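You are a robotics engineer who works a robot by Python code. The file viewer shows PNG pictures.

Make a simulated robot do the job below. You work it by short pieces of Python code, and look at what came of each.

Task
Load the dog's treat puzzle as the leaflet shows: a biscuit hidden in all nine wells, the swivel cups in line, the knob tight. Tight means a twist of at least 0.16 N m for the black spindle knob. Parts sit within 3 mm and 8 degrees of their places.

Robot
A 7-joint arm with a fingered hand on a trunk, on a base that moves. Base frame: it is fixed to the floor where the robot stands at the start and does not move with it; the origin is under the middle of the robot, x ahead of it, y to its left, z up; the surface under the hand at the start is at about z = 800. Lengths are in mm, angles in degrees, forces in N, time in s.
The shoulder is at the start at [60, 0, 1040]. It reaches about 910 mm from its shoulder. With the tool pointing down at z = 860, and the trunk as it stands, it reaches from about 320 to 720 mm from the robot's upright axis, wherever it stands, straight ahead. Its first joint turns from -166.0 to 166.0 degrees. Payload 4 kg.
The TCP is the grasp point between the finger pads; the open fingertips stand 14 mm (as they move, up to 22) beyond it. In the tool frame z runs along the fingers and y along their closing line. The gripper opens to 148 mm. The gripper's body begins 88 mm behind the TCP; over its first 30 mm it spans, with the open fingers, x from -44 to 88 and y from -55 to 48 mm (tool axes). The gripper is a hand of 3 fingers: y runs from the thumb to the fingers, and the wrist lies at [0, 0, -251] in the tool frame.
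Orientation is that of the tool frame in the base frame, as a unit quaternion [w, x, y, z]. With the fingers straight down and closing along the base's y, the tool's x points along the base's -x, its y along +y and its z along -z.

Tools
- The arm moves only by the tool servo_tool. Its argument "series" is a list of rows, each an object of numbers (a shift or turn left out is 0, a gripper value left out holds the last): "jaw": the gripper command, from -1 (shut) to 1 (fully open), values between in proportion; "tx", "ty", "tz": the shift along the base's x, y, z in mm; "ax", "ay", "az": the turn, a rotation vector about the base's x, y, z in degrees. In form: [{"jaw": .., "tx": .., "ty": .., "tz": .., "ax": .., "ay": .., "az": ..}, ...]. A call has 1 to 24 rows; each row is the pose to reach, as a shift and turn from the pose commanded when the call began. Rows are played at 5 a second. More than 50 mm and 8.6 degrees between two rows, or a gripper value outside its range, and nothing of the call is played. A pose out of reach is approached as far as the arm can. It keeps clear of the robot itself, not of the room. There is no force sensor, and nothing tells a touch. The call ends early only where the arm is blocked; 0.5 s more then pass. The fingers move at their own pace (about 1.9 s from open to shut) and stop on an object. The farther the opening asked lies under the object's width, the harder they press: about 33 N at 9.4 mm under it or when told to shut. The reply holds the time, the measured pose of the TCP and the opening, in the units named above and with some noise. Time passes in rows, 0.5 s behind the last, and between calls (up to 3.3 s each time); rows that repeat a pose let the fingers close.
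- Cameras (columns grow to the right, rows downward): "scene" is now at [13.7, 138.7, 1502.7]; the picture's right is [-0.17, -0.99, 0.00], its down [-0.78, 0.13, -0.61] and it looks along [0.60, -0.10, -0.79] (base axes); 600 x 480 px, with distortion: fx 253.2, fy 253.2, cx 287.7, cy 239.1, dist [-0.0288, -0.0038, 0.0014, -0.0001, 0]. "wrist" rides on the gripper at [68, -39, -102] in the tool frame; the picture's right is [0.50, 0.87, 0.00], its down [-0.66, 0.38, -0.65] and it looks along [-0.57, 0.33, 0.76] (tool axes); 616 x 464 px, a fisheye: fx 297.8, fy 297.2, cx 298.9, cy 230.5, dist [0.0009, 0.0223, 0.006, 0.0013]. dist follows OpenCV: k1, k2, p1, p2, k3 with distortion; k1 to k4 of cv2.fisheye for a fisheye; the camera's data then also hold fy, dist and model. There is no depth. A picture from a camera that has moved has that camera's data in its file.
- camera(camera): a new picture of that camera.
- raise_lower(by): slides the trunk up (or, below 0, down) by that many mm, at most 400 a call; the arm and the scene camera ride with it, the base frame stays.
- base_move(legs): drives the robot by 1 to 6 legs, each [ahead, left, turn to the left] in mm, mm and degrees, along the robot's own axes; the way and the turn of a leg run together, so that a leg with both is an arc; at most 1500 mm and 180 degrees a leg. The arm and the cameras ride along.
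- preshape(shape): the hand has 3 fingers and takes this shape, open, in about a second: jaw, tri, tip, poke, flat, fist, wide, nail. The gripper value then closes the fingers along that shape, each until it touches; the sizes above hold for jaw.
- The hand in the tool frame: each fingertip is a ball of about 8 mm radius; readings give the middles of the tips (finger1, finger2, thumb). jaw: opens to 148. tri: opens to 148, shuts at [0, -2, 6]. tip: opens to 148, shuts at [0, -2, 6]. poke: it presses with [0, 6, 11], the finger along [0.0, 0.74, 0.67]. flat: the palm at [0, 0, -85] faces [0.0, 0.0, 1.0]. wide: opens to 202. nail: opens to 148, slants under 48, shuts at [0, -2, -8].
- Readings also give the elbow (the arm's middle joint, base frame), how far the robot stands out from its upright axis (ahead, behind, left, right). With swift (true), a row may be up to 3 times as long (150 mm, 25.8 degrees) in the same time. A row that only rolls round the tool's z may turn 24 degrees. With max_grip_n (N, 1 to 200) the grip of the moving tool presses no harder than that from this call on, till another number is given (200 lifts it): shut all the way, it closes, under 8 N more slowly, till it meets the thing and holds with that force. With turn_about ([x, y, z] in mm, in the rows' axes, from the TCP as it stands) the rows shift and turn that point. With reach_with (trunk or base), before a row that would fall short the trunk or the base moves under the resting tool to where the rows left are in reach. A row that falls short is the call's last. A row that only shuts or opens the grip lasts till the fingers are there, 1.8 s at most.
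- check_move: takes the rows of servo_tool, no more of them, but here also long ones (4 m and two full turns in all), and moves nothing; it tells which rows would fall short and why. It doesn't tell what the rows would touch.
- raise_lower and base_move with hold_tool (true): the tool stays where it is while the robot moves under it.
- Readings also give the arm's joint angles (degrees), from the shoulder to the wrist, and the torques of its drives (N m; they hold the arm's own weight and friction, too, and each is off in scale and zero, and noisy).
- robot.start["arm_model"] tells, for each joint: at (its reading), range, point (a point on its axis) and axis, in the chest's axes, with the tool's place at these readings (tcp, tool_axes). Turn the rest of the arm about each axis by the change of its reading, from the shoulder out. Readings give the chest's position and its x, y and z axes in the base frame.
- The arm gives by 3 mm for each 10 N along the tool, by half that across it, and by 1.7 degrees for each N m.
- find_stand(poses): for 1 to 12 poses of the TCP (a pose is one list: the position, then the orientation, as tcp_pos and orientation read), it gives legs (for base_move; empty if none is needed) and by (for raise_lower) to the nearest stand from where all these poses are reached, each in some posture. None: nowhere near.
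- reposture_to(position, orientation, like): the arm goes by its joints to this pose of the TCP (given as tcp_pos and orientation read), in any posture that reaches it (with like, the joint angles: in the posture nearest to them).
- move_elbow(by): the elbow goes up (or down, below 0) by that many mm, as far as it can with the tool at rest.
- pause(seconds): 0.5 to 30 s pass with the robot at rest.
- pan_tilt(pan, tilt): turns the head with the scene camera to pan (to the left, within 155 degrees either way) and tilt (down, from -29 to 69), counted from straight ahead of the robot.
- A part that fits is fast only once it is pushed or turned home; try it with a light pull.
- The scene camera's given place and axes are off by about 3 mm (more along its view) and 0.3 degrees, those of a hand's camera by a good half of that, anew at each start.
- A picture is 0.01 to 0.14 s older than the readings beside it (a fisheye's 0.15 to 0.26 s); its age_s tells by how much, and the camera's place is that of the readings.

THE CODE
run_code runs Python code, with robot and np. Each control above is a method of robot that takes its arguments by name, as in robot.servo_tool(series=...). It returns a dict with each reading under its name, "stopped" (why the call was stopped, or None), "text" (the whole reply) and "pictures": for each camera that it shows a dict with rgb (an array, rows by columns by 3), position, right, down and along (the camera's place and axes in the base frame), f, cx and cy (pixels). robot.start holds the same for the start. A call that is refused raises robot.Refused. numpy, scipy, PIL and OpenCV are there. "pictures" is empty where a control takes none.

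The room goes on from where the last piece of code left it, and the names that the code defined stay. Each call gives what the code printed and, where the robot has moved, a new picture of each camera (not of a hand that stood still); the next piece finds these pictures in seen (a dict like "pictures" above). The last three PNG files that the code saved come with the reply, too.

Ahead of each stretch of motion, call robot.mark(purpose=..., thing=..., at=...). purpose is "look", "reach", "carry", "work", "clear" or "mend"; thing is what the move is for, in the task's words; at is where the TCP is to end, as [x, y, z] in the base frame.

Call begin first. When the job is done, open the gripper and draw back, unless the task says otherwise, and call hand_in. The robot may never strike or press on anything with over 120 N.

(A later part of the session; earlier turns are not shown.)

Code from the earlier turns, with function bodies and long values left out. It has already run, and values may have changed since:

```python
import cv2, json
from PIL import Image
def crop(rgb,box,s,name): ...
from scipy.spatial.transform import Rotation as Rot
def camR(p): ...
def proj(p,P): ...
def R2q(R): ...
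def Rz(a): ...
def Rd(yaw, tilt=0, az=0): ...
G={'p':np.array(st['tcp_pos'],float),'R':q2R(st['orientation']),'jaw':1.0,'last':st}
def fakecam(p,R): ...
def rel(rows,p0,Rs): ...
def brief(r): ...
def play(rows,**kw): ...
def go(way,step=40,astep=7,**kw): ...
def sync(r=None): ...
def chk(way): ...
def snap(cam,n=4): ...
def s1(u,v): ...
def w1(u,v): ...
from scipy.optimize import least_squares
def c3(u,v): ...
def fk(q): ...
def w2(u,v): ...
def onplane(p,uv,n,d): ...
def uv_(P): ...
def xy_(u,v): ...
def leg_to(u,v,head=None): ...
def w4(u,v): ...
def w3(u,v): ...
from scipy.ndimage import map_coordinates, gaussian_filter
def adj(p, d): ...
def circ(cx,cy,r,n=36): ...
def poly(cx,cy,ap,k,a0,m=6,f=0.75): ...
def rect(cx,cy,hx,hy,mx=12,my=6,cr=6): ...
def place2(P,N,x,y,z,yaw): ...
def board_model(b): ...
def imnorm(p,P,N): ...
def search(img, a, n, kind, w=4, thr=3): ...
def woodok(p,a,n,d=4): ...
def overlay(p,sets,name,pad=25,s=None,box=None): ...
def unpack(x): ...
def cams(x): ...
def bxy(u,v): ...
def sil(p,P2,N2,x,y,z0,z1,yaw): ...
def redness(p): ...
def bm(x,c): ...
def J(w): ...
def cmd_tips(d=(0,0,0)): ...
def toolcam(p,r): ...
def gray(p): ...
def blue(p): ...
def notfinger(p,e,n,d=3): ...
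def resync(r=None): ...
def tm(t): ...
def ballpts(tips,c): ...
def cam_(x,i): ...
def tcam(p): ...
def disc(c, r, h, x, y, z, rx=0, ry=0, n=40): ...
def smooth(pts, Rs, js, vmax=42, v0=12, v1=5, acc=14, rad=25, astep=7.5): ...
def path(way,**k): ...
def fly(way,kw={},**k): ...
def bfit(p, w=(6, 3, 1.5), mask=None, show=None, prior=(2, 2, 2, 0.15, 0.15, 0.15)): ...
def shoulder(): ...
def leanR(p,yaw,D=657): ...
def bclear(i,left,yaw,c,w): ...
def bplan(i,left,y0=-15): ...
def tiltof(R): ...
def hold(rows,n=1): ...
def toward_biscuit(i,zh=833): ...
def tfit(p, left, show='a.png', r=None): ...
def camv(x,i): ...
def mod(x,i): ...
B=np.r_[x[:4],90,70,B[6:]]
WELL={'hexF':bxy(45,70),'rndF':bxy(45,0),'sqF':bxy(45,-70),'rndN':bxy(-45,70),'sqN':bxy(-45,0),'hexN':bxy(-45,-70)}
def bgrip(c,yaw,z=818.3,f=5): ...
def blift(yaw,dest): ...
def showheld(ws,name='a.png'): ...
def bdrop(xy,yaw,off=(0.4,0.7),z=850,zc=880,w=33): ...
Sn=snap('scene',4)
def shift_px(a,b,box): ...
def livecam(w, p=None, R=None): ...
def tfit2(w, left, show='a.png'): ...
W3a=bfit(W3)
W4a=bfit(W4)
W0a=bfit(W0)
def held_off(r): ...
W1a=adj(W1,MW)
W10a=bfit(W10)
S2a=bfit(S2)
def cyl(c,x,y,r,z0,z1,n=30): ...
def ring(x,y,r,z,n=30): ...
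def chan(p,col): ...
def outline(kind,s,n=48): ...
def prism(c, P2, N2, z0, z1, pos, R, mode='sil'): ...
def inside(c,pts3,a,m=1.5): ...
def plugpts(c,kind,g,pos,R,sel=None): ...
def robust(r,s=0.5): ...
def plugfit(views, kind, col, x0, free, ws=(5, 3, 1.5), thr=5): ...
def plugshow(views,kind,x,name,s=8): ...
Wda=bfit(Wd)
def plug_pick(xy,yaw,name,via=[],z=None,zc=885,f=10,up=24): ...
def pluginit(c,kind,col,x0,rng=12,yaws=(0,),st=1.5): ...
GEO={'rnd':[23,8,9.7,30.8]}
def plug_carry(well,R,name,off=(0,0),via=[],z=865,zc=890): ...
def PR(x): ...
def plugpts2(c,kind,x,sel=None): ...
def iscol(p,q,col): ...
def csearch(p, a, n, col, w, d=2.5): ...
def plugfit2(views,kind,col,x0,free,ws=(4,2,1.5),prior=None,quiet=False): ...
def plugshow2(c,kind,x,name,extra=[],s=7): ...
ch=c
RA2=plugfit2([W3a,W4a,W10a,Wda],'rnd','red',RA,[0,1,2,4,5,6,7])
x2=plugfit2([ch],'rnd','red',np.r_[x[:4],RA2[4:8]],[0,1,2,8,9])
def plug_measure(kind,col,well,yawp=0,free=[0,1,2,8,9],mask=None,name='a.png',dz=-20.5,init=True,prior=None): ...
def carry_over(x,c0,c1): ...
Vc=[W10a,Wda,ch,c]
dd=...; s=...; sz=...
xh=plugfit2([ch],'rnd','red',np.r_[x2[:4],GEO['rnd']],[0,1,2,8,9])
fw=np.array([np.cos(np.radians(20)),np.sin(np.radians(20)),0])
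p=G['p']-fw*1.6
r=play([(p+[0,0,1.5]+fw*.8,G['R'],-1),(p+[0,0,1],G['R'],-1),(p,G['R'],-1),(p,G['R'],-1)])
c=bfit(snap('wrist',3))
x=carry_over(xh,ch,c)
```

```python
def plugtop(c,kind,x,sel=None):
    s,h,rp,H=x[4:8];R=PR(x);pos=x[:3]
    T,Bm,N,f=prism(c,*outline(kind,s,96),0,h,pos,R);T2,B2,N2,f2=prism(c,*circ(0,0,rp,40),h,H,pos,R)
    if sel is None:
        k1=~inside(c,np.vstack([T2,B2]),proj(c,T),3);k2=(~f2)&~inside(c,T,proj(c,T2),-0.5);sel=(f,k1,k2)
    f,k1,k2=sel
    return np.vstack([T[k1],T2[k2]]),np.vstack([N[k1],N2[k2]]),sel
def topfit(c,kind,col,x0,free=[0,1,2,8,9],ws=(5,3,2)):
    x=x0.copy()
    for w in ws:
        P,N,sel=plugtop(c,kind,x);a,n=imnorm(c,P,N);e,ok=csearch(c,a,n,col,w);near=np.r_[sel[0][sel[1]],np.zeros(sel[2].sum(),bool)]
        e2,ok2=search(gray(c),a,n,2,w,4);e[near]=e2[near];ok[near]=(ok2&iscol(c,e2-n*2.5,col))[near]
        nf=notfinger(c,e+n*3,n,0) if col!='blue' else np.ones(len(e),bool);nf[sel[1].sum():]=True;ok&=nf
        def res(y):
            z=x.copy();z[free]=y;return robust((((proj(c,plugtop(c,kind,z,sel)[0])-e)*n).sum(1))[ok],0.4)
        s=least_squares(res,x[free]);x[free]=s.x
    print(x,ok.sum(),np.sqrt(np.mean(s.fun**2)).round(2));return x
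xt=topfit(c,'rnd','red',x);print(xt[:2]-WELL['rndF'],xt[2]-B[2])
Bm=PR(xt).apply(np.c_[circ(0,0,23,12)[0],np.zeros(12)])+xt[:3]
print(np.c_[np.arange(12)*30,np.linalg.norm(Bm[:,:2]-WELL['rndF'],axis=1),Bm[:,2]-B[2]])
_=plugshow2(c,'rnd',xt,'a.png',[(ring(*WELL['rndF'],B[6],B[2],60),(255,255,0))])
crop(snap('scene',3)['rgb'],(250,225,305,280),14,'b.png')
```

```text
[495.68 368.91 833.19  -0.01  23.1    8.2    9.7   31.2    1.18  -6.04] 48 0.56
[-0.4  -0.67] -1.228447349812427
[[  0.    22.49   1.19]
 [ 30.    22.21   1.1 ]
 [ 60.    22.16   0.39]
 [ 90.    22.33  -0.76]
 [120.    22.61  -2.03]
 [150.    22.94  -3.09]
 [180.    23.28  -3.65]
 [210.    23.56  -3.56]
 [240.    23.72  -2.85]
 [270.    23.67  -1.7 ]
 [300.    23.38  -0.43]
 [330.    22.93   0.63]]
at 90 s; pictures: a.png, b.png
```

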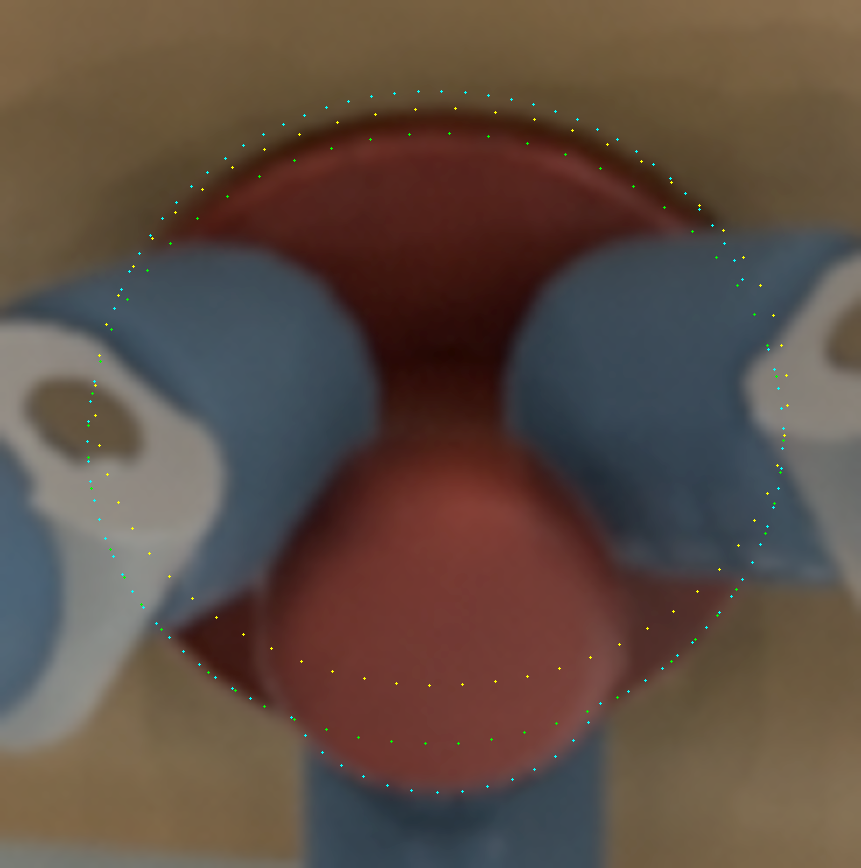

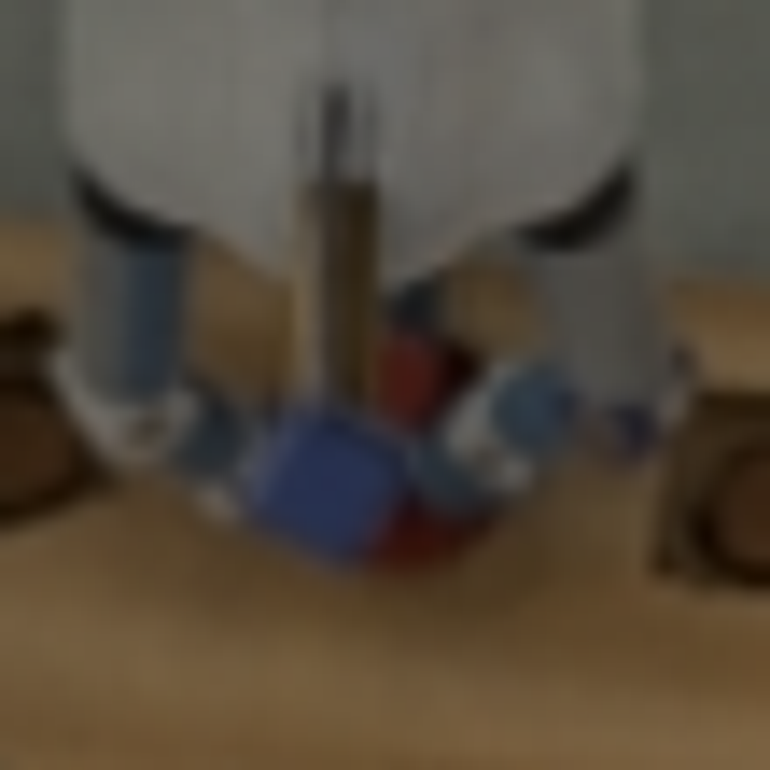

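```python
p=G['p']-fw*0.9
r=play([(p+[0,0,3],G['R'],-1),(p+[0,0,3],G['R'],-1),(p+[0,0,0.5],G['R'],-1),(p-[0,0,2],G['R'],-1),(p-[0,0,2],G['R'],-1)]);print(r['fingertips'])
c0_=c;c=bfit(snap('wrist',3));print(c['position']-livecam(c)['position'])
xt=topfit(c,'rnd','red',carry_over(xt,c0_,c));print(xt[:2]-WELL['rndF'],xt[2]-B[2])
_=plugshow2(c,'rnd',xt,'a.png',[(ring(*WELL['rndF'],B[6],B[2],60),(255,255,0))])
```

```text
t 91.2 tcp [493.3, 368.3, 849.1] err [0.7 0.1 0.6] rot err [ 0.1 -0.1  0. ] w 18.3 stopped None 
   q [-39.6, -1.7, -19.8, 125.2, -0.7, 56.4, -30.1] tq [-0.02, -5.99, -0.32, -3.02, 0.09, 0.26, -0.04]
[[10.8, 6.1, 5.3], [-14.1, 6.8, 5.6], [0.1, -13.7, 5.0]]
board fit n 132 med 0.09 shift [0.1  0.34 0.1 ] turn [-0.   -0.01 -0.02]
[-0.07 -0.1   0.91]
[495.03 369.21 828.88  -0.02  23.1    8.2    9.7   31.2    0.96  -0.  ] 46 0.61
[-1.04 -0.38] -5.535970157701513
at 91 s; pictures: scene, wrist, a.png
```

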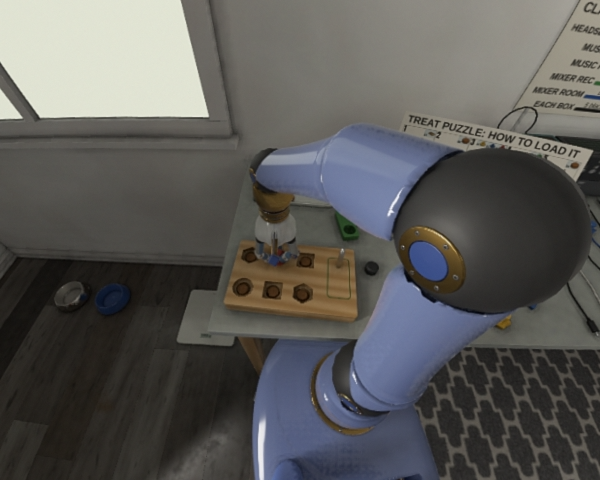

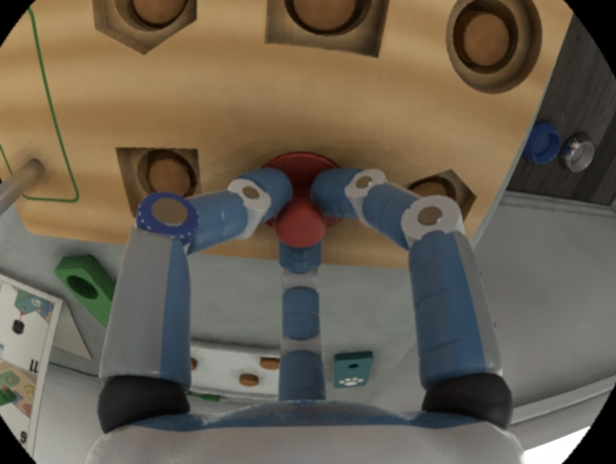

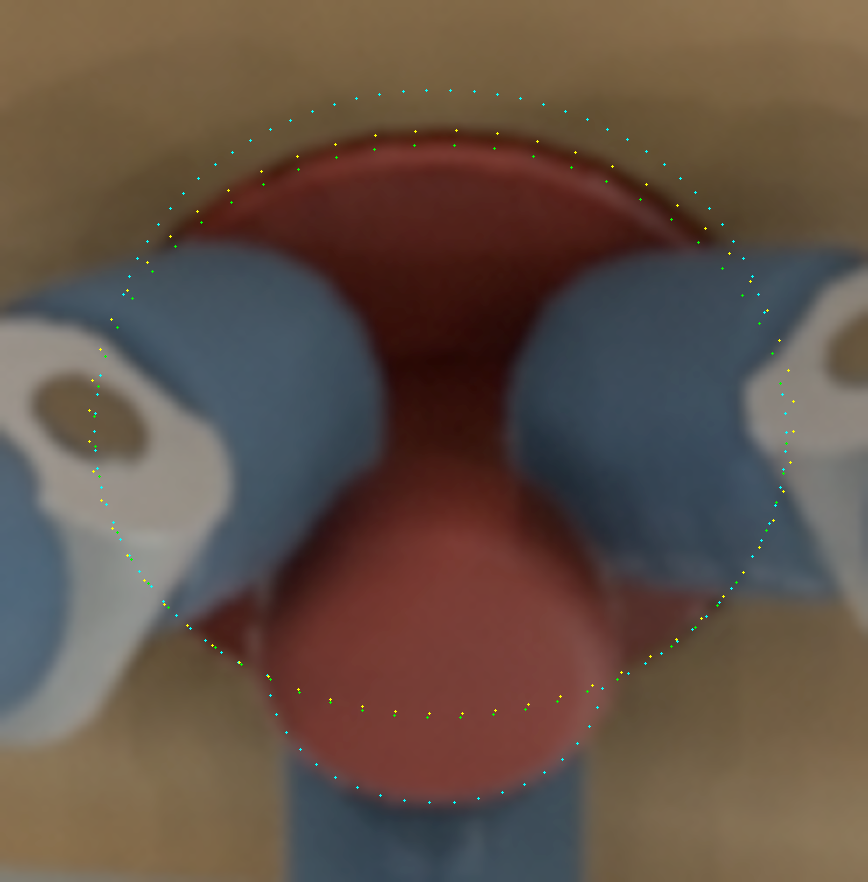

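```python
p=G['p'].copy()
r=play([(p-[0,0,2.5],G['R'],-1)]*2);print(r['fingertips'])
robot.mark(purpose='clear',thing='red round plug',at=list(p+[0,0,45]))
R=G['R']
r=play([(p+[0,0,1],R,-1),(p+[0,0,1],R,J(34)),(p+[0,0,8],R,J(34)),(p+[0,0,24],R,J(34)),(p+[0,0,40],R,J(34))])
w=snap('wrist',3);c=bfit(w,w=(12,6,3,1.5),prior=(4,4,4,.15,.15,.15))
x0=np.r_[WELL['rndF'],B[2]-8,0,23.35,8.2,9.8,31.5,0,0];xt=topfit(c,'rnd','red',x0,[0,1,2]);print(xt[:2]-WELL['rndF'],xt[2]-B[2])
_=plugshow2(c,'rnd',xt,'a.png',[(ring(*WELL['rndF'],B[6],B[2],60),(255,255,0))])
```

```text
t 91.7 tcp [493.2, 368.1, 849.0] err [ 0.6 -0.1  3. ] rot err [-0.  -0.1 -0.1] w 18.1 stopped None 
   q [-39.5, -1.7, -19.8, 125.2, -0.8, 56.3, -30.1] tq [-0.12, -4.29, -0.37, -2.05, 0.02, 0.08, 0.01]
[[11.6, 6.0, 4.2], [-14.1, 6.8, 5.6], [0.1, -13.7, 5.0]]
t 94.0 tcp [492.9, 368.4, 887.6] err [ 0.3  0.2 -0.9] rot err [ 0.1 -0.1  0. ] w 34.2 stopped None 
   q [-39.4, -4.8, -19.0, 120.8, -1.8, 63.7, -29.0] tq [-0.07, -7.75, -0.15, -4.27, 0.08, 0.12, -0.03]
board fit n 159 med 0.09 shift [-0.34 -1.38 -0.62] turn [ 0.01 -0.    0.02]
[496.45 369.48 827.41   0.    23.35   8.2    9.8   31.5    0.     0.  ] 69 0.97
[ 0.38 -0.11] -7.0073761813209785
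at 94 s; pictures: scene, wrist, a.png
```

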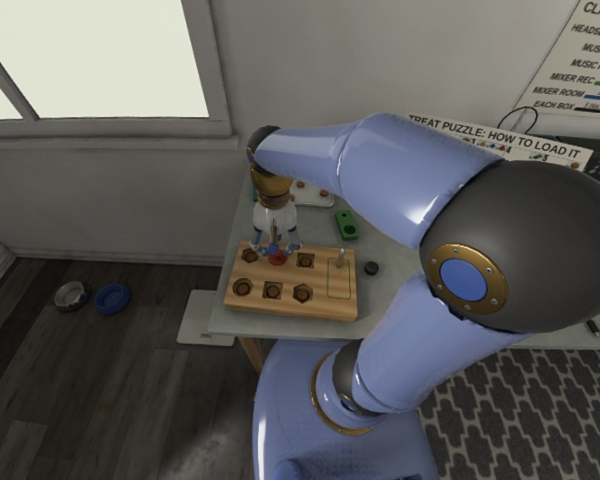

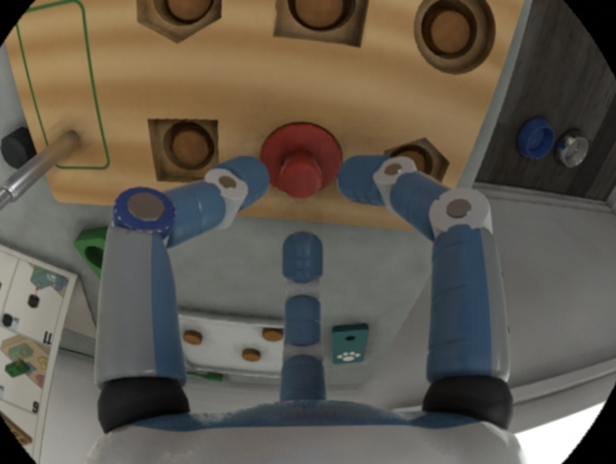

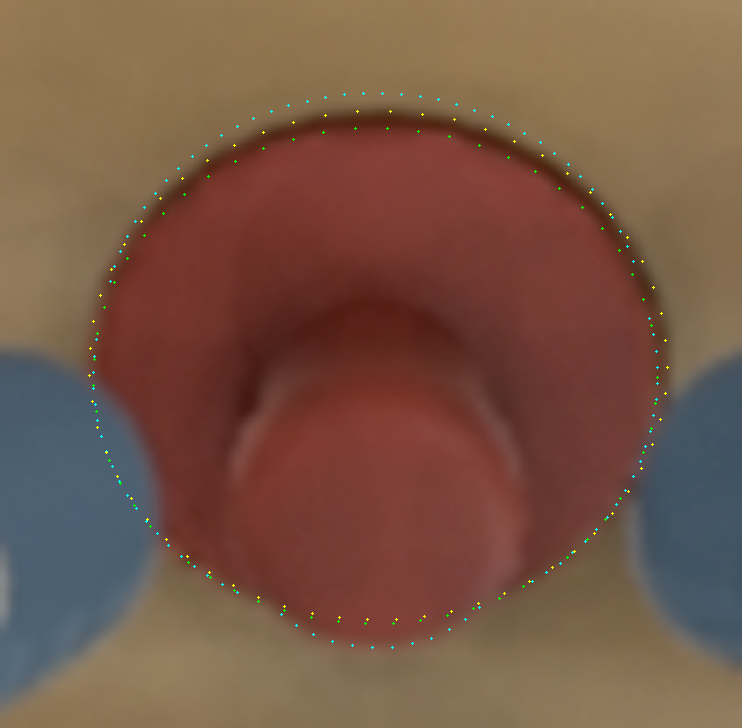

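```python
GEO={'rnd':[23.35,8.2,9.8,31.5],'hex':[21.9,8.2,9.8,31.5],'sq':[20.85,8.2,9.8,31.5]}
_iscol=iscol
def iscol(p,q,col):
    if col!='yellow':return _iscol(p,q,col)
    c=np.stack([map_coordinates(p['rgb'][...,k].astype(float),[q[:,1],q[:,0]],order=1) for k in range(3)],1)+1
    return (c[:,1]>2.0*c[:,2])&(c[:,0]<1.5*c[:,1])&(c[:,0]-c[:,2]>42)
Sna=bfit(Sn);PLUG={}
ims=[]
for k,kind,col,xy,vs in(('yelA','hex','yellow',(529,-160),[W0a,S2a,Sna]),('yelB','hex','yellow',(627,-135),[W1a,W0a,S2a,Sna]),('redB','rnd','red',(547,-66),[W3a,S2a,Sna]),('blueA','sq','blue',(606,-234),[W1a,W0a,S2a,Sna]),('blueB','sq','blue',(928,-466),[Sna,S2a])):
    yaws={'hex':np.arange(-30,30,6),'sq':np.arange(-45,45,6),'rnd':(0,)}[kind]
    x=pluginit(vs[0],kind,col,np.r_[xy,801.3,0,GEO[kind]],9,yaws);x=plugfit(vs,kind,col,x,[0,1,2,3] if kind!='rnd' and k!='blueB' else ([0,1,3] if k=='blueB' else [0,1,2]),ws=(2.5,1.5,1.5));PLUG[k]=x
    ims.append(cv2.resize(plugshow(vs[:1],kind,x,None),(330,330)))
Image.fromarray(np.hstack(ims)).save('a.png')
```

```text
board fit n 196 med 0.14 shift [ 0.39  0.54 -0.6 ] turn [ 0.03 -0.01 -0.07]
hex [ 532.88 -163.55  797.86   14.2    21.9     8.2     9.8    31.5 ] [np.int64(51), np.int64(39), np.int64(49)] rms 0.74
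hex [ 630.02 -134.89  800.56  -22.8    21.9     8.2     9.8    31.5 ] [np.int64(51), np.int64(50), np.int64(43), np.int64(50)] rms 0.68
rnd [550.85 -71.02 797.63   0.    23.35   8.2    9.8   31.5 ] [np.int64(47), np.int64(37), np.int64(46)] rms 0.72
sq [ 613.86 -242.44  797.08  -33.11   20.85    8.2     9.8    31.5 ] [np.int64(53), np.int64(52), np.int64(47), np.int64(51)] rms 0.68
sq [ 930.62 -468.84  801.3   -42.64   20.85    8.2     9.8    31.5 ] [np.int64(42), np.int64(49)] rms 0.56
at 94 s; pictures: a.png
```

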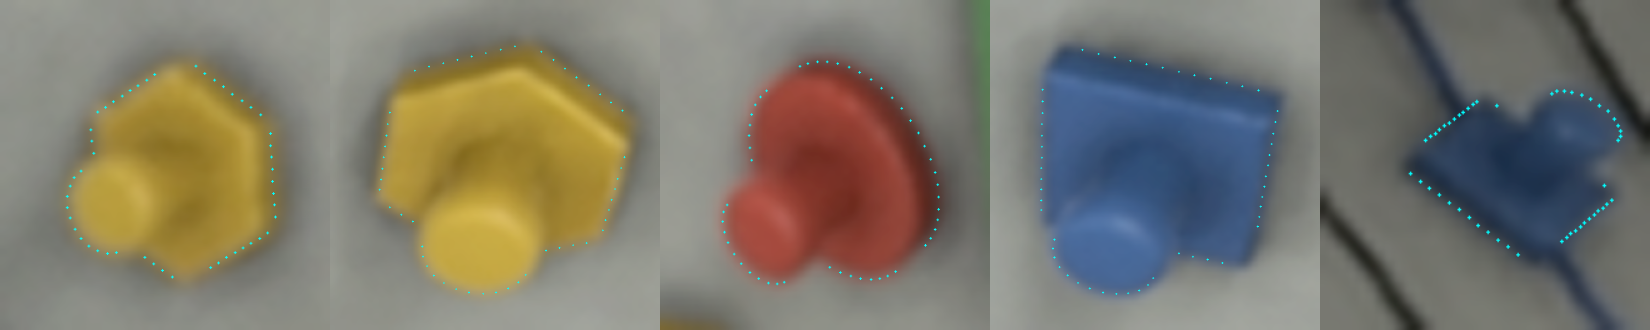

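```python
ZG=828.7
def plug_reach(k,kind,col,yaw,name,via,zc=885):
    x0=PLUG[k];e=np.r_[x0[:2],ZG];robot.mark(purpose='reach',thing=name,at=list(e));R=leanR(e,yaw,659)
    d=e[:2]-np.array(via[-1][0] if via else G['p'])[:2];d/=np.linalg.norm(d);a=np.r_[e[:2]-d*10,zc]
    way=via+[(a,leanR(a,yaw,654),J(37)),(e+[0,0,28],leanR(e+[0,0,28],yaw,657),J(37)),(e+[0,0,1.5],R,J(37))]
    r=play(hold(path(way,rad=25,v1=2,acc=12),1));w=snap('wrist',2);c=livecam(w)
    x=pluginit(c,kind,col,np.r_[x0[:2],801.7,x0[3],GEO[kind]],6,(0,) if kind=='rnd' else(-6,-3,0,3,6),st=1)
    x=plugfit2([c],kind,col,x,[0,1,2] if kind=='rnd' else[0,1,2,3]);PLUG[k]=x;plugshow2(c,kind,x,'a.png',s=5)
    fwd=-G['R'].apply([np.cos(np.radians(30)),-np.sin(np.radians(30)),0])
    print('plug from the hand',x[:2]-G['p'][:2],'less bias',x[:2]-G['p'][:2]-1.5*fwd[:2]);return x[:2]-1.5*fwd[:2]
def plug_close(k,kind,col,xy,f=10):
    e=np.r_[xy,ZG];R=G['R'];j=G['jaw']
    r=play([(e,R,j),(e,R,-1),(e,R,-1)],max_grip_n=f);print(r['fingertips']);w=snap('wrist',3);c=livecam(w)
    x=np.r_[G['p'][:2],G['p'][2]-23,PLUG[k][3],GEO[kind]];x=pluginit(c,kind,col,x,5,(0,) if kind=='rnd' else(-4,-2,0,2,4),st=1)
    x=plugfit2([c],kind,col,x,[0,1,2,8,9] if kind=='rnd' else[0,1,2,3,8,9]);plugshow2(c,kind,x,'b.png',s=6)
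    print('in hand',x[:3]-G['p']);G['held']=(x,c);return x
xy=plug_reach('redB','rnd','red',-10,'red round plug',[([500,310,955],),([535,90,960],)])
```

```text
t 97.7 tcp [550.1, -72.2, 829.6] err [-0.8 -1.2 -0.6] rot err [ 0.1 -0.   0.1] w 34.5 stopped None 
   q [-37.7, -38.6, -82.7, 124.3, -41.8, 67.9, -74.8] tq [0.29, 7.71, 4.19, -2.92, 0.01, -0.02, 0.01]
rnd [547.23 -66.52 800.11   0.    23.35   8.2    9.8   31.5    0.     0.  ] [70] rms 0.83 sd [0.09 0.06 0.15]
plug from the hand [-3.62  4.5 ] less bias [-5.03  3.99]
at 98 s; pictures: scene, wrist, a.png
```

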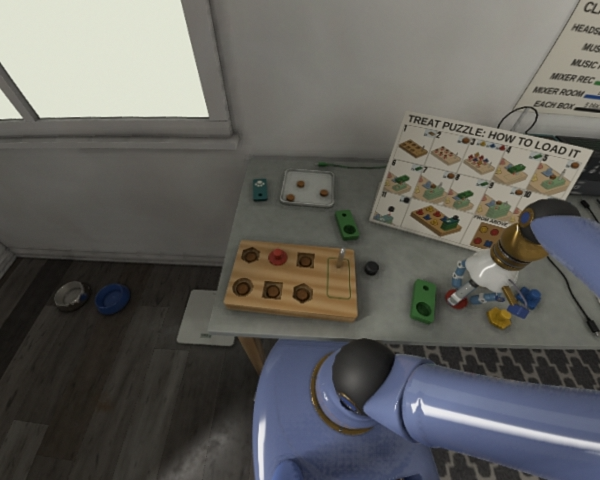

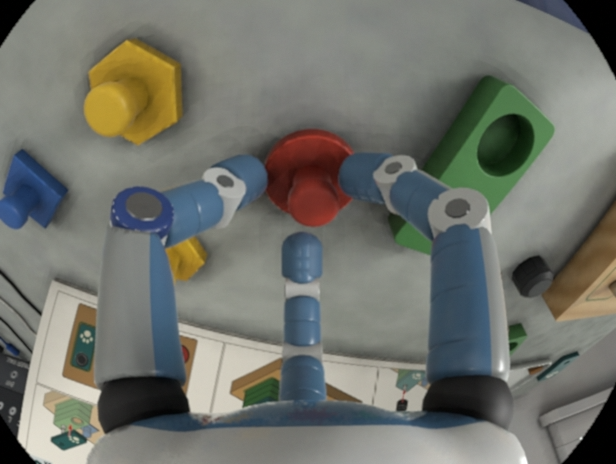

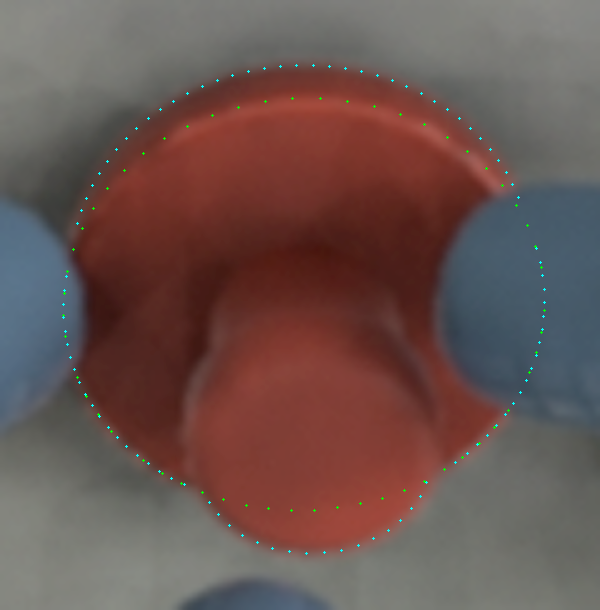

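```python
print(r['elbow']) if 0 else print(G['last']['elbow'])
Wr=snap('wrist',3);cr=livecam(Wr)
for k,kind,col in(('yelA','hex','yellow'),('blueA','sq','blue')):
    x=pluginit(cr,kind,col,np.r_[PLUG[k][:2],800.1,PLUG[k][3],GEO[kind]],7,(-4,0,4),st=1);x=plugfit2([cr],kind,col,x,[0,1,3]);PLUG[k]=x
    if k=='yelA':plugshow2(cr,kind,x,'c.png',s=5)
x=plug_close('redB','rnd','red',xy+[0.4,0])
```

```text
[239.4, -73.7, 1171.9]
hex [ 530.14 -159.94  800.1    13.03   21.9     8.2     9.8    31.5     0.      0.  ] [58] rms 0.83 sd [0.04 0.04 0.32]
sq [ 610.61 -238.12  800.1   -32.39   20.85    8.2     9.8    31.5     0.      0.  ] [39] rms 0.89 sd [0.11 0.11 0.4 ]
t 99.3 tcp [545.4, -67.5, 829.8] err [-0.8 -0.5  1.1] rot err [ 0.1 -0.   0.1] w 17.2 stopped None 
   q [-36.4, -38.4, -81.6, 125.5, -41.6, 67.5, -74.5] tq [-0.15, 7.0, 4.27, -3.46, 0.05, 0.06, -0.03]
[[12.1, 7.0, 5.3], [-11.9, 7.1, 4.8], [0.4, -14.9, 4.3]]
rnd [547.19 -65.89 806.02   0.    23.35   8.2    9.8   31.5    0.     0.44] [58] rms 0.76 sd [0.09 0.08 0.16 0.25 0.29]
in hand [  0.97   1.14 -22.68]
at 99 s; pictures: scene, wrist, c.png, b.png
```

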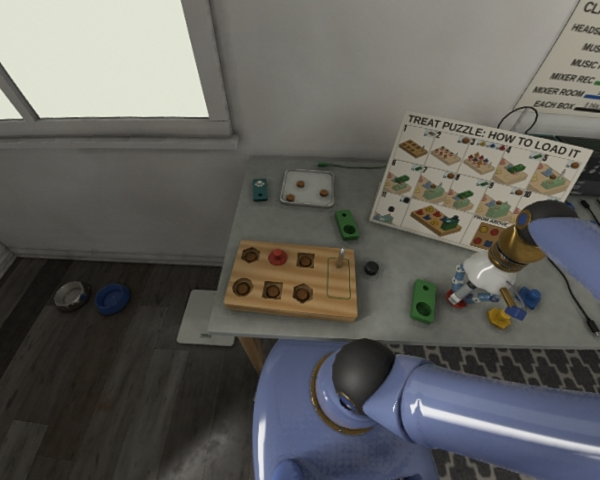

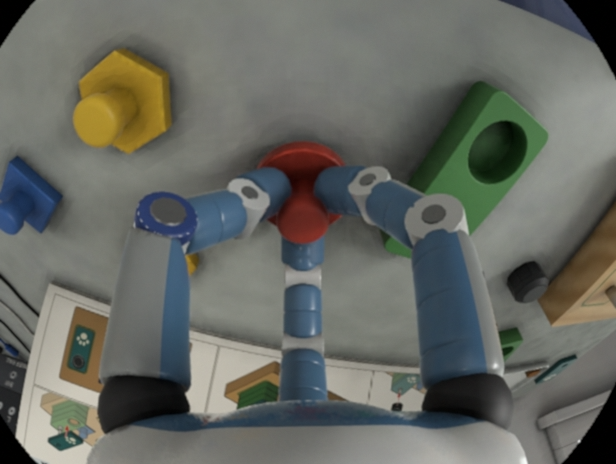

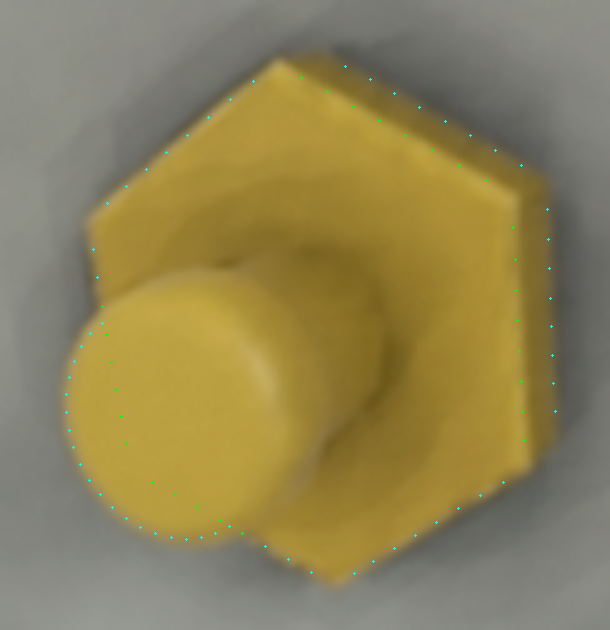

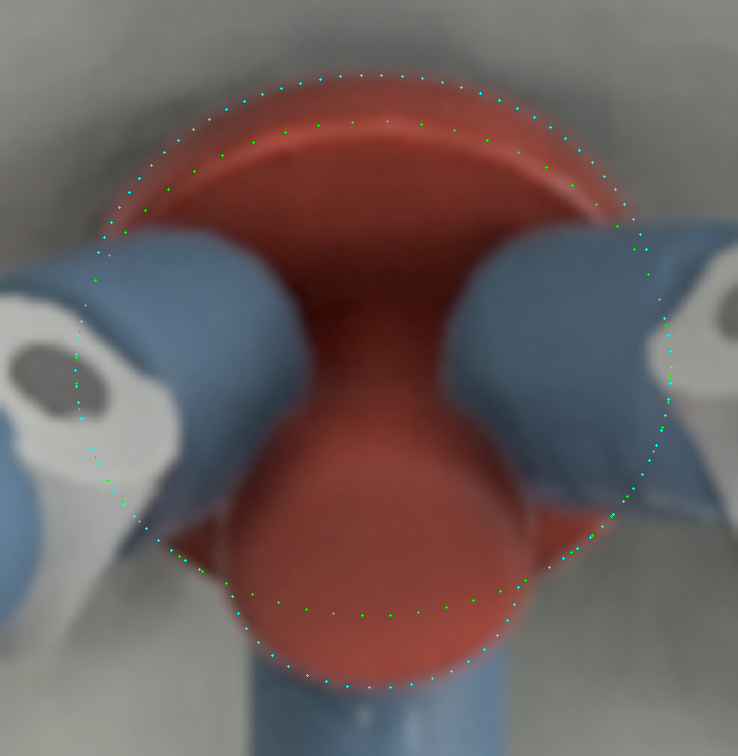

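```python
def held_now():
    x,c0=G['held'];return carry_over(x,c0,livecam(c0))
def plug_over(well,kind,name,via,yaw_sym=0,zb=4.0,zc=892):
    x,c0=G['held'];x=held_now()
    dy=yaw_sym if kind=='rnd' else B[3]+yaw_sym-x[3]
    y0=np.degrees(np.arctan2(*(-G['R'].apply([1,0,0]))[[1,0]]));R=Rd(y0+dy)
    off=(R*G['R'].inv()).apply(x[:3]-G['p']);q=np.r_[WELL[well],B[2]+zb-0.8]-off+[0.3,0,0]
    robot.mark(purpose='carry',thing=name,at=[q[0],q[1],849]);p=G['p'].copy();print('yaw',y0,'->',y0+dy)
    way=[(np.r_[p[:2],p[2]+45],G['R'])]+[(v,Rd(y0+dy*(i+1)/(len(via)+1))) for i,v in enumerate(via)];d=q[:2]-np.array(way[-1][0])[:2];d/=np.linalg.norm(d)
    a=np.r_[q[:2]-d*6,zc+8];way+=[(a,R),(q,R)]
    return play(hold(path(way,rad=25,v0=8,v1=1.5,acc=11),2))
def plug_check(kind,col,well,refit=True,mask=None):
    w=snap('wrist',3);c=bfit(w,mask=mask);lag=c['position']-livecam(w)['position']
    x=carry_over(*G['held'],c);print('carried over',np.r_[x[:2]-WELL[well],x[2]-B[2]],'yaw',round((x[3]-B[3]+15)%30-15,2),'tilt',x[8:],'hand off commanded',lag)
    s={'rnd':B[6],'sq':B[7],'hex':B[8]}[kind]
    if refit:
        y=plugfit2([c],kind,col,x,[0,1,2,8,9] if kind=='rnd' else[0,1,2,3,8,9],ws=(1.5,1.5),quiet=True);print('refit       ',np.r_[y[:2]-WELL[well],y[2]-B[2]],'yaw',round((y[3]-B[3]+15)%30-15,2),'tilt',y[8:],G['obs'][0][2].sum())
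    else:y=x
    plugshow2(c,kind,x,'a.png',[(place2(*outline(kind,s),*WELL[well],B[2],B[3])[0],(255,255,0))],s=7)
    return x,y,c
r=plug_over('rndN','rnd','red round plug',[[540,-30,960],[505,170,965],[440,335,945]]);print(r['elbow'])
x,y,c=plug_check('rnd','red','rndN')
```

```text
yaw -9.999999999999998 -> -9.999999999999998
t 104.5 tcp [390.1, 414.2, 860.0] err [-1.3 -1.  -0.3] rot err [ 0.1 -0.   0.1] w 17.9 stopped None 
   q [-21.3, -4.8, 17.8, 126.0, 1.7, 58.4, -12.1] tq [-0.02, -7.53, -0.73, -4.1, 0.09, 0.0, -0.09]
[281.4, 138.9, 1242.0]
board fit n 150 med 0.15 shift [-1.07 -0.05 -0.47] turn [-0.06  0.02 -0.04]
carried over [ 0.18 -0.27  2.79] yaw -13.73 tilt [0.08 0.34] hand off commanded [-0.37 -0.35 -0.57]
refit        [ 0.11 -0.39  3.59] yaw -13.73 tilt [-0.55  0.6 ] 44
at 104 s; pictures: scene, wrist, a.png
```

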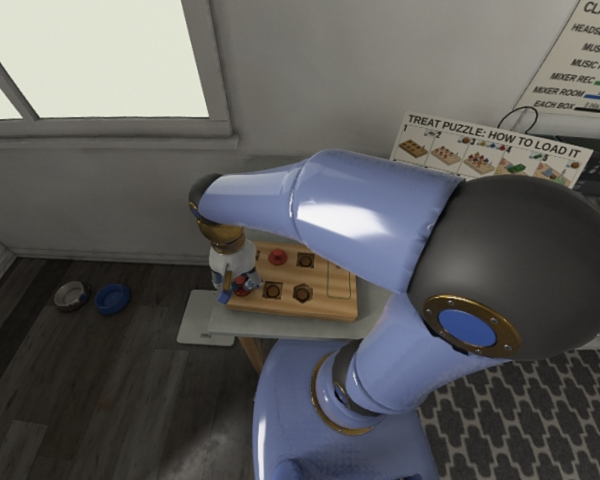

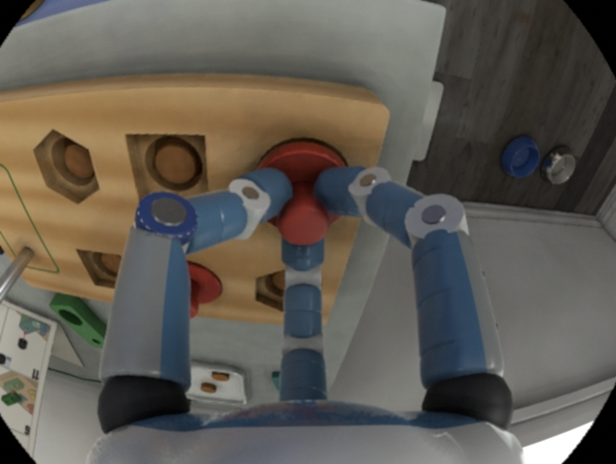

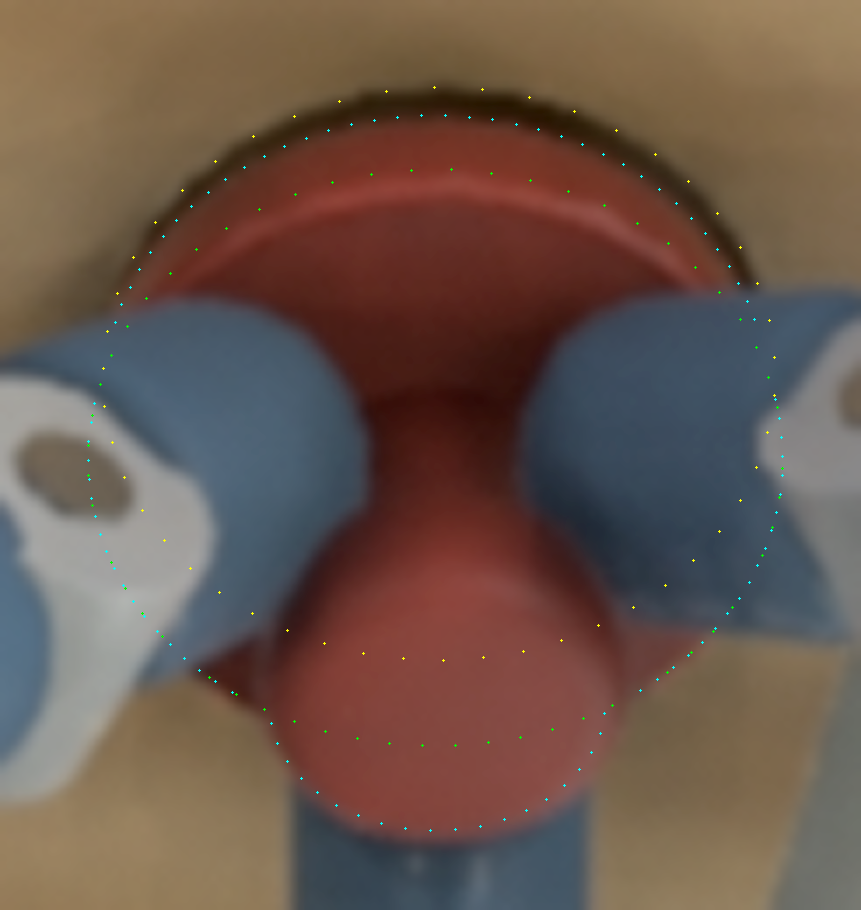

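```python
def plug_insert(y,well,kind,dyaw=0,bias=(0,0)):
    d=np.r_[WELL[well]-y[:2]+bias,0];h=y[2]-B[2];R=Rz(dyaw)*G['R'];p=G['p']+d
    rows=[(p-[0,0,h*.4],R,-1),(p-[0,0,h-.5],R,-1),(p-[0,0,h+1.5],R,-1),(p-[0,0,h+3.5],R,-1),(p-[0,0,h+3.5],R,-1)]
    r=play(rows);w=snap('wrist',2);c=bfit(w);lag=c['position']-livecam(w)['position'];ez=(r['tcp_pos'][2]-G['p'][2]+lag[2]-.3)/2
    print('held up by',round(ez,1),lag,r['fingertips'])
    if ez>1.3:
        xt=topfit(c,kind,{'rnd':'red','hex':'yellow','sq':'blue'}[kind],carry_over(*G['held'],c));print(xt[:2]-WELL[well],xt[2]-B[2])
        plugshow2(c,kind,xt,'a.png',[(place2(*outline(kind,{'rnd':B[6],'sq':B[7],'hex':B[8]}[kind]),*WELL[well],B[2],B[3])[0],(255,255,0))]);return False
    return plug_seat()
def plug_seat():
    e=np.r_[G['p'][:2],847];R=G['R']
    r=play([((G['p']+e)/2,R,-1),(e,R,-1),(e,R,-1)]);print('seated at',r['tcp_pos'][2]);return r['tcp_pos'][2]<850.8
def plug_release(name):
    p=np.r_[G['p'][:2],850.];R=G['R'];robot.mark(purpose='clear',thing=name,at=list(p+[0,0,40]))
    r=play([(p,R,-1),(p,R,J(35))]);w=snap('wrist',2);crop(w['rgb'],(215,120,390,280),5,'c.png');return w
ok=plug_insert(y,'rndN','rnd')
if ok:w=plug_release('red round plug')
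```

```text
t 105.5 tcp [390.8, 416.4, 852.1] err [-0.5  0.8 -1.1] rot err [0.  0.  0.1] w 17.8 stopped None 
   q [-21.4, -4.0, 18.0, 126.7, 1.4, 57.0, -11.8] tq [0.04, -7.14, -0.46, -3.85, 0.1, 0.09, -0.03]
board fit n 146 med 0.15 shift [-0.2   0.32  1.05] turn [ 0.01 -0.06 -0.08]
held up by -0.4 [-0.4   0.04  0.64] [[11.7, 7.1, 5.5], [-11.9, 7.1, 4.8], [-0.5, -13.9, 4.8]]
t 106.2 tcp [391.4, 415.5, 849.3] err [ 0.1 -0.1  2.3] rot err [ 0.2 -0.   0.1] w 18.2 stopped None 
   q [-21.4, -3.7, 18.0, 127.2, 1.4, 56.2, -11.7] tq [-0.26, -5.17, -0.4, -2.53, 0.17, 0.04, -0.05]
seated at 849.3
t 107.9 tcp [391.2, 415.1, 851.5] err [-0.1 -0.5  1.5] rot err [ 0.1 -0.1  0.1] w 34.6 stopped None 
   q [-21.4, -3.8, 18.0, 127.1, 1.4, 56.5, -11.7] tq [0.02, -6.73, -0.65, -3.94, 0.11, 0.01, -0.08]
at 108 s; pictures: scene, wrist, c.png
```

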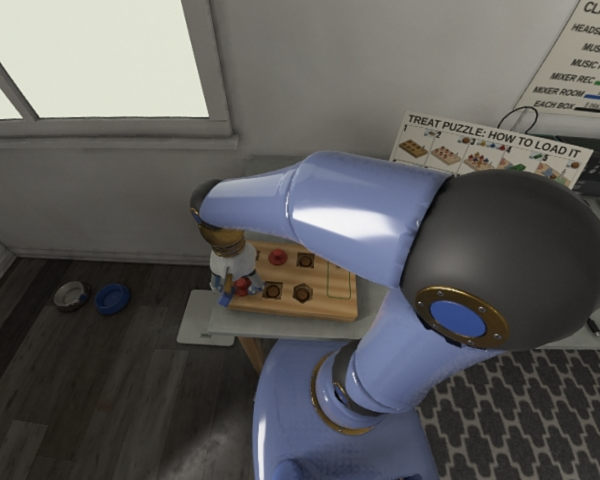

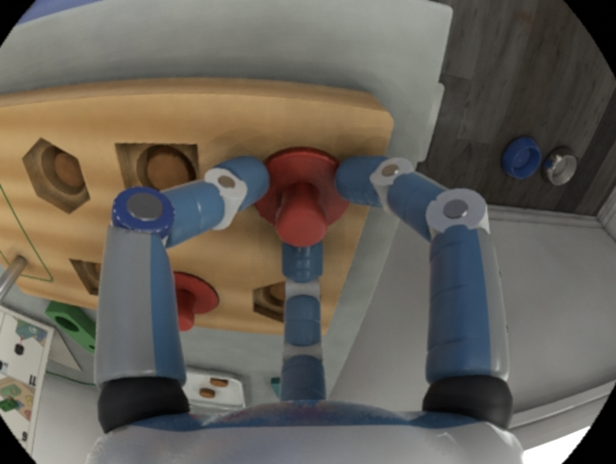

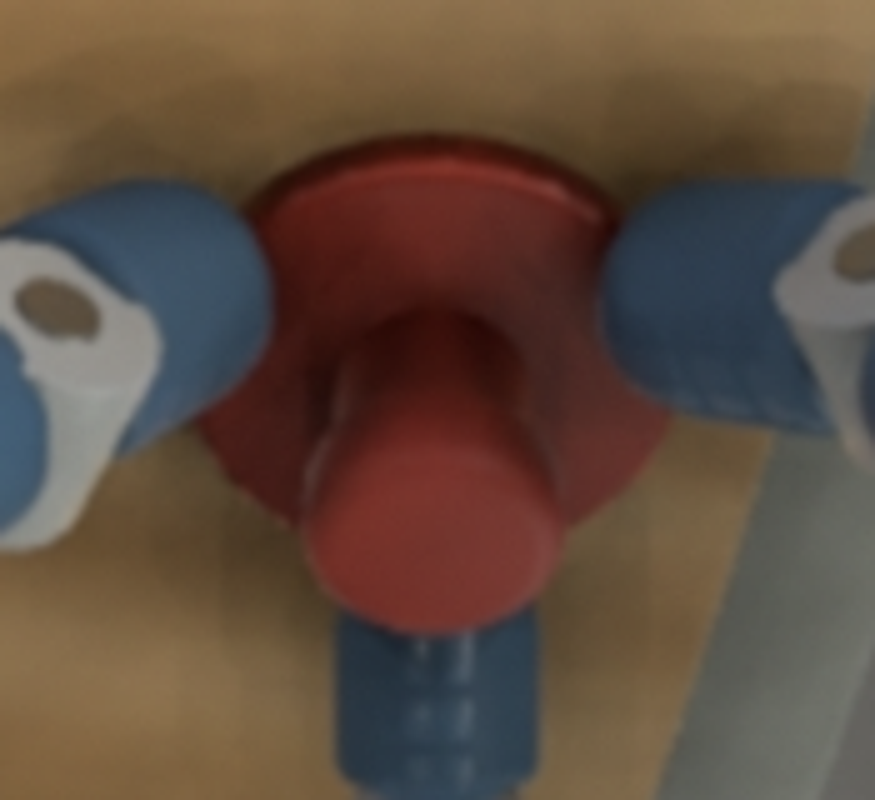

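```python
def fullfit(views,kind,col,x0,free,ws=(2.5,1.5),seated=False):
    # silhouette plus the near top edge of the plate
    x=x0.copy()
    for w in ws:
        obs=[]
        for c in views:
            P,N,sel=plugpts2(c,kind,x);a,n=imnorm(c,P,N);e,ok=csearch(c,a,n,col,w)
            nf=notfinger(c,e+n*3,n,0) if col!='blue' else np.ones(len(e),bool);nf[sel[1].sum():]=True;ok&=nf
            if seated: ok[:sel[1].sum()]&=~sel[0][sel[1]]
            P2,N2,sel2=plugtop(c,kind,x);a2,n2=imnorm(c,P2,N2);near=np.r_[sel2[0][sel2[1]],np.zeros(sel2[2].sum(),bool)]
            e2,ok2=search(gray(c),a2,n2,2,w,3);ok2&=near&iscol(c,e2-n2*2.5,col);obs.append((e,n,ok,sel,e2,n2,ok2,sel2))
        def res(y):
            z=x.copy();z[free]=y
            return robust(np.concatenate([np.r_[(((proj(c,plugpts2(c,kind,z,sel)[0])-e)*n).sum(1))[ok],(((proj(c,plugtop(c,kind,z,sel2)[0])-e2)*n2).sum(1))[ok2]] for c,(e,n,ok,sel,e2,n2,ok2,sel2) in zip(views,obs)]),.4)
        s=least_squares(res,x[free]);x[free]=s.x
    print(x,np.sqrt(np.mean(s.fun**2)).round(2));return x
x0=RA2.copy();x0[5]=9.5
xa=fullfit([W4a,W10a,Wda,W3a],'rnd','red',x0,[0,1,2,4,5,6,7])
c=bfit(w);xs=fullfit([c],'rnd','red',np.r_[WELL['rndN'],B[2]-8,0,xa[4:]],[0,1,2],seated=True);print(xs[:2]-WELL['rndN'],xs[2]-B[2])
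plugshow2(c,'rnd',xs,'a.png',[(ring(*WELL['rndN'],B[6],B[2],60),(255,255,0))])
xf=np.r_[WELL['rndF'],B[2]-8,0,xa[4:]];plugshow2(c,'rnd',xf,'b.png',s=9)
_=plugshow2(W10a,'rnd',xa,'c.png',s=9)
```

```text
[610.68 429.29 801.     0.    23.35   8.13   9.73  31.37   0.     0.  ] 0.59
board fit n 139 med 0.17 shift [-0.85 -0.05 -0.01] turn [-0.03 -0.   -0.01]
[386.65 414.74 833.75   0.    23.35   8.13   9.73  31.37   0.     0.  ] 1.31
[-5.44 -1.62] -0.664214540809553
at 108 s; pictures: a.png, b.png, c.png
```

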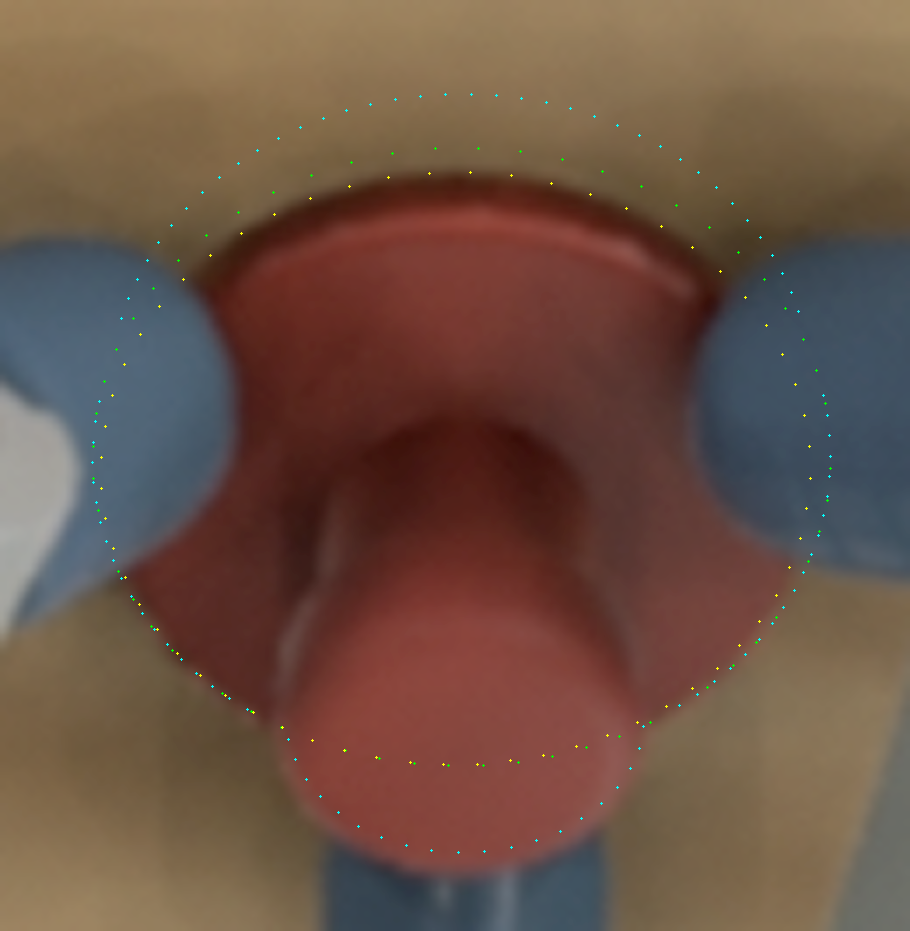

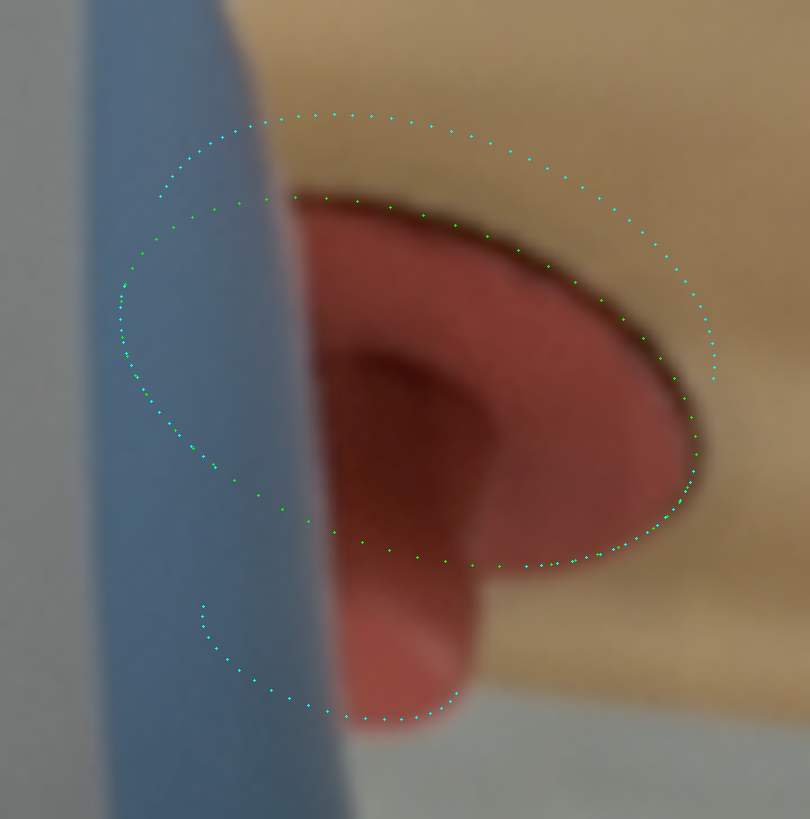

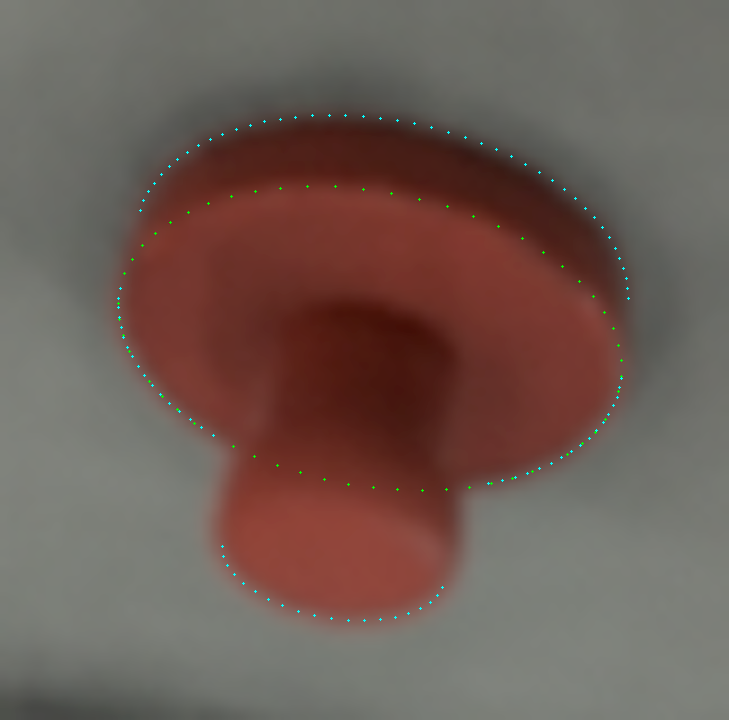

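```python
def seatfit(c,kind,col,well,yaw=None,free=[2],z0=-6):
    x=np.r_[WELL[well],B[2]+z0,B[3] if yaw is None else yaw,GEO[kind],0,0];x[6]=10;x[7]=31.5
    for w_ in(5,3,2):
        P,N,sel=plugpts2(c,kind,x);a,n=imnorm(c,P,N);e,ok=csearch(c,a,n,col,w_)
        nf=notfinger(c,e+n*3,n,0) if col!='blue' else np.ones(len(e),bool);nf[sel[1].sum():]=True;ok&=nf;ok[:sel[1].sum()]&=~sel[0][sel[1]]
        def res(y):
            z=x.copy();z[free]=y;return robust((((proj(c,plugpts2(c,kind,z,sel)[0])-e)*n).sum(1))[ok],.5)
        s=least_squares(res,x[free]);x[free]=s.x
    print(well,x[:2]-WELL[well],'bottom',round(x[2]-B[2],2),x[8:],ok.sum(),np.sqrt(np.mean(s.fun**2)).round(2));return x
x1=seatfit(c,'rnd','red','rndN');x2_=seatfit(c,'rnd','red','rndF')
plugshow2(c,'rnd',x1,'a.png')
ims=[]
for cc,wl,kind,s in((c,'sqN','sq',B[7]),(c,'hexN','hex',B[8])):
    ims.append(cv2.resize(overlay(cc,[(place2(*outline(kind,s),*WELL[wl],B[2],B[3])[0],(255,255,0)),(place2(*outline(kind,s),*WELL[wl],B[2]-6,B[3])[0],(0,255,0)),(place2(*outline(kind,s),*WELL[wl],B[2]-8,B[3])[0],(255,0,0)),(ring(*WELL[wl],17,B[2]-6),(0,255,0)),(ring(*WELL[wl],17,B[2]-8),(255,0,0))],None,pad=6),(750,750)))
Image.fromarray(np.hstack(ims)).save('b.png')
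```

```text
rndN [0. 0.] bottom -5.43 [0. 0.] 44 1.19
rndF [0. 0.] bottom -7.43 [0. 0.] 25 0.86
at 108 s; pictures: a.png, b.png
```

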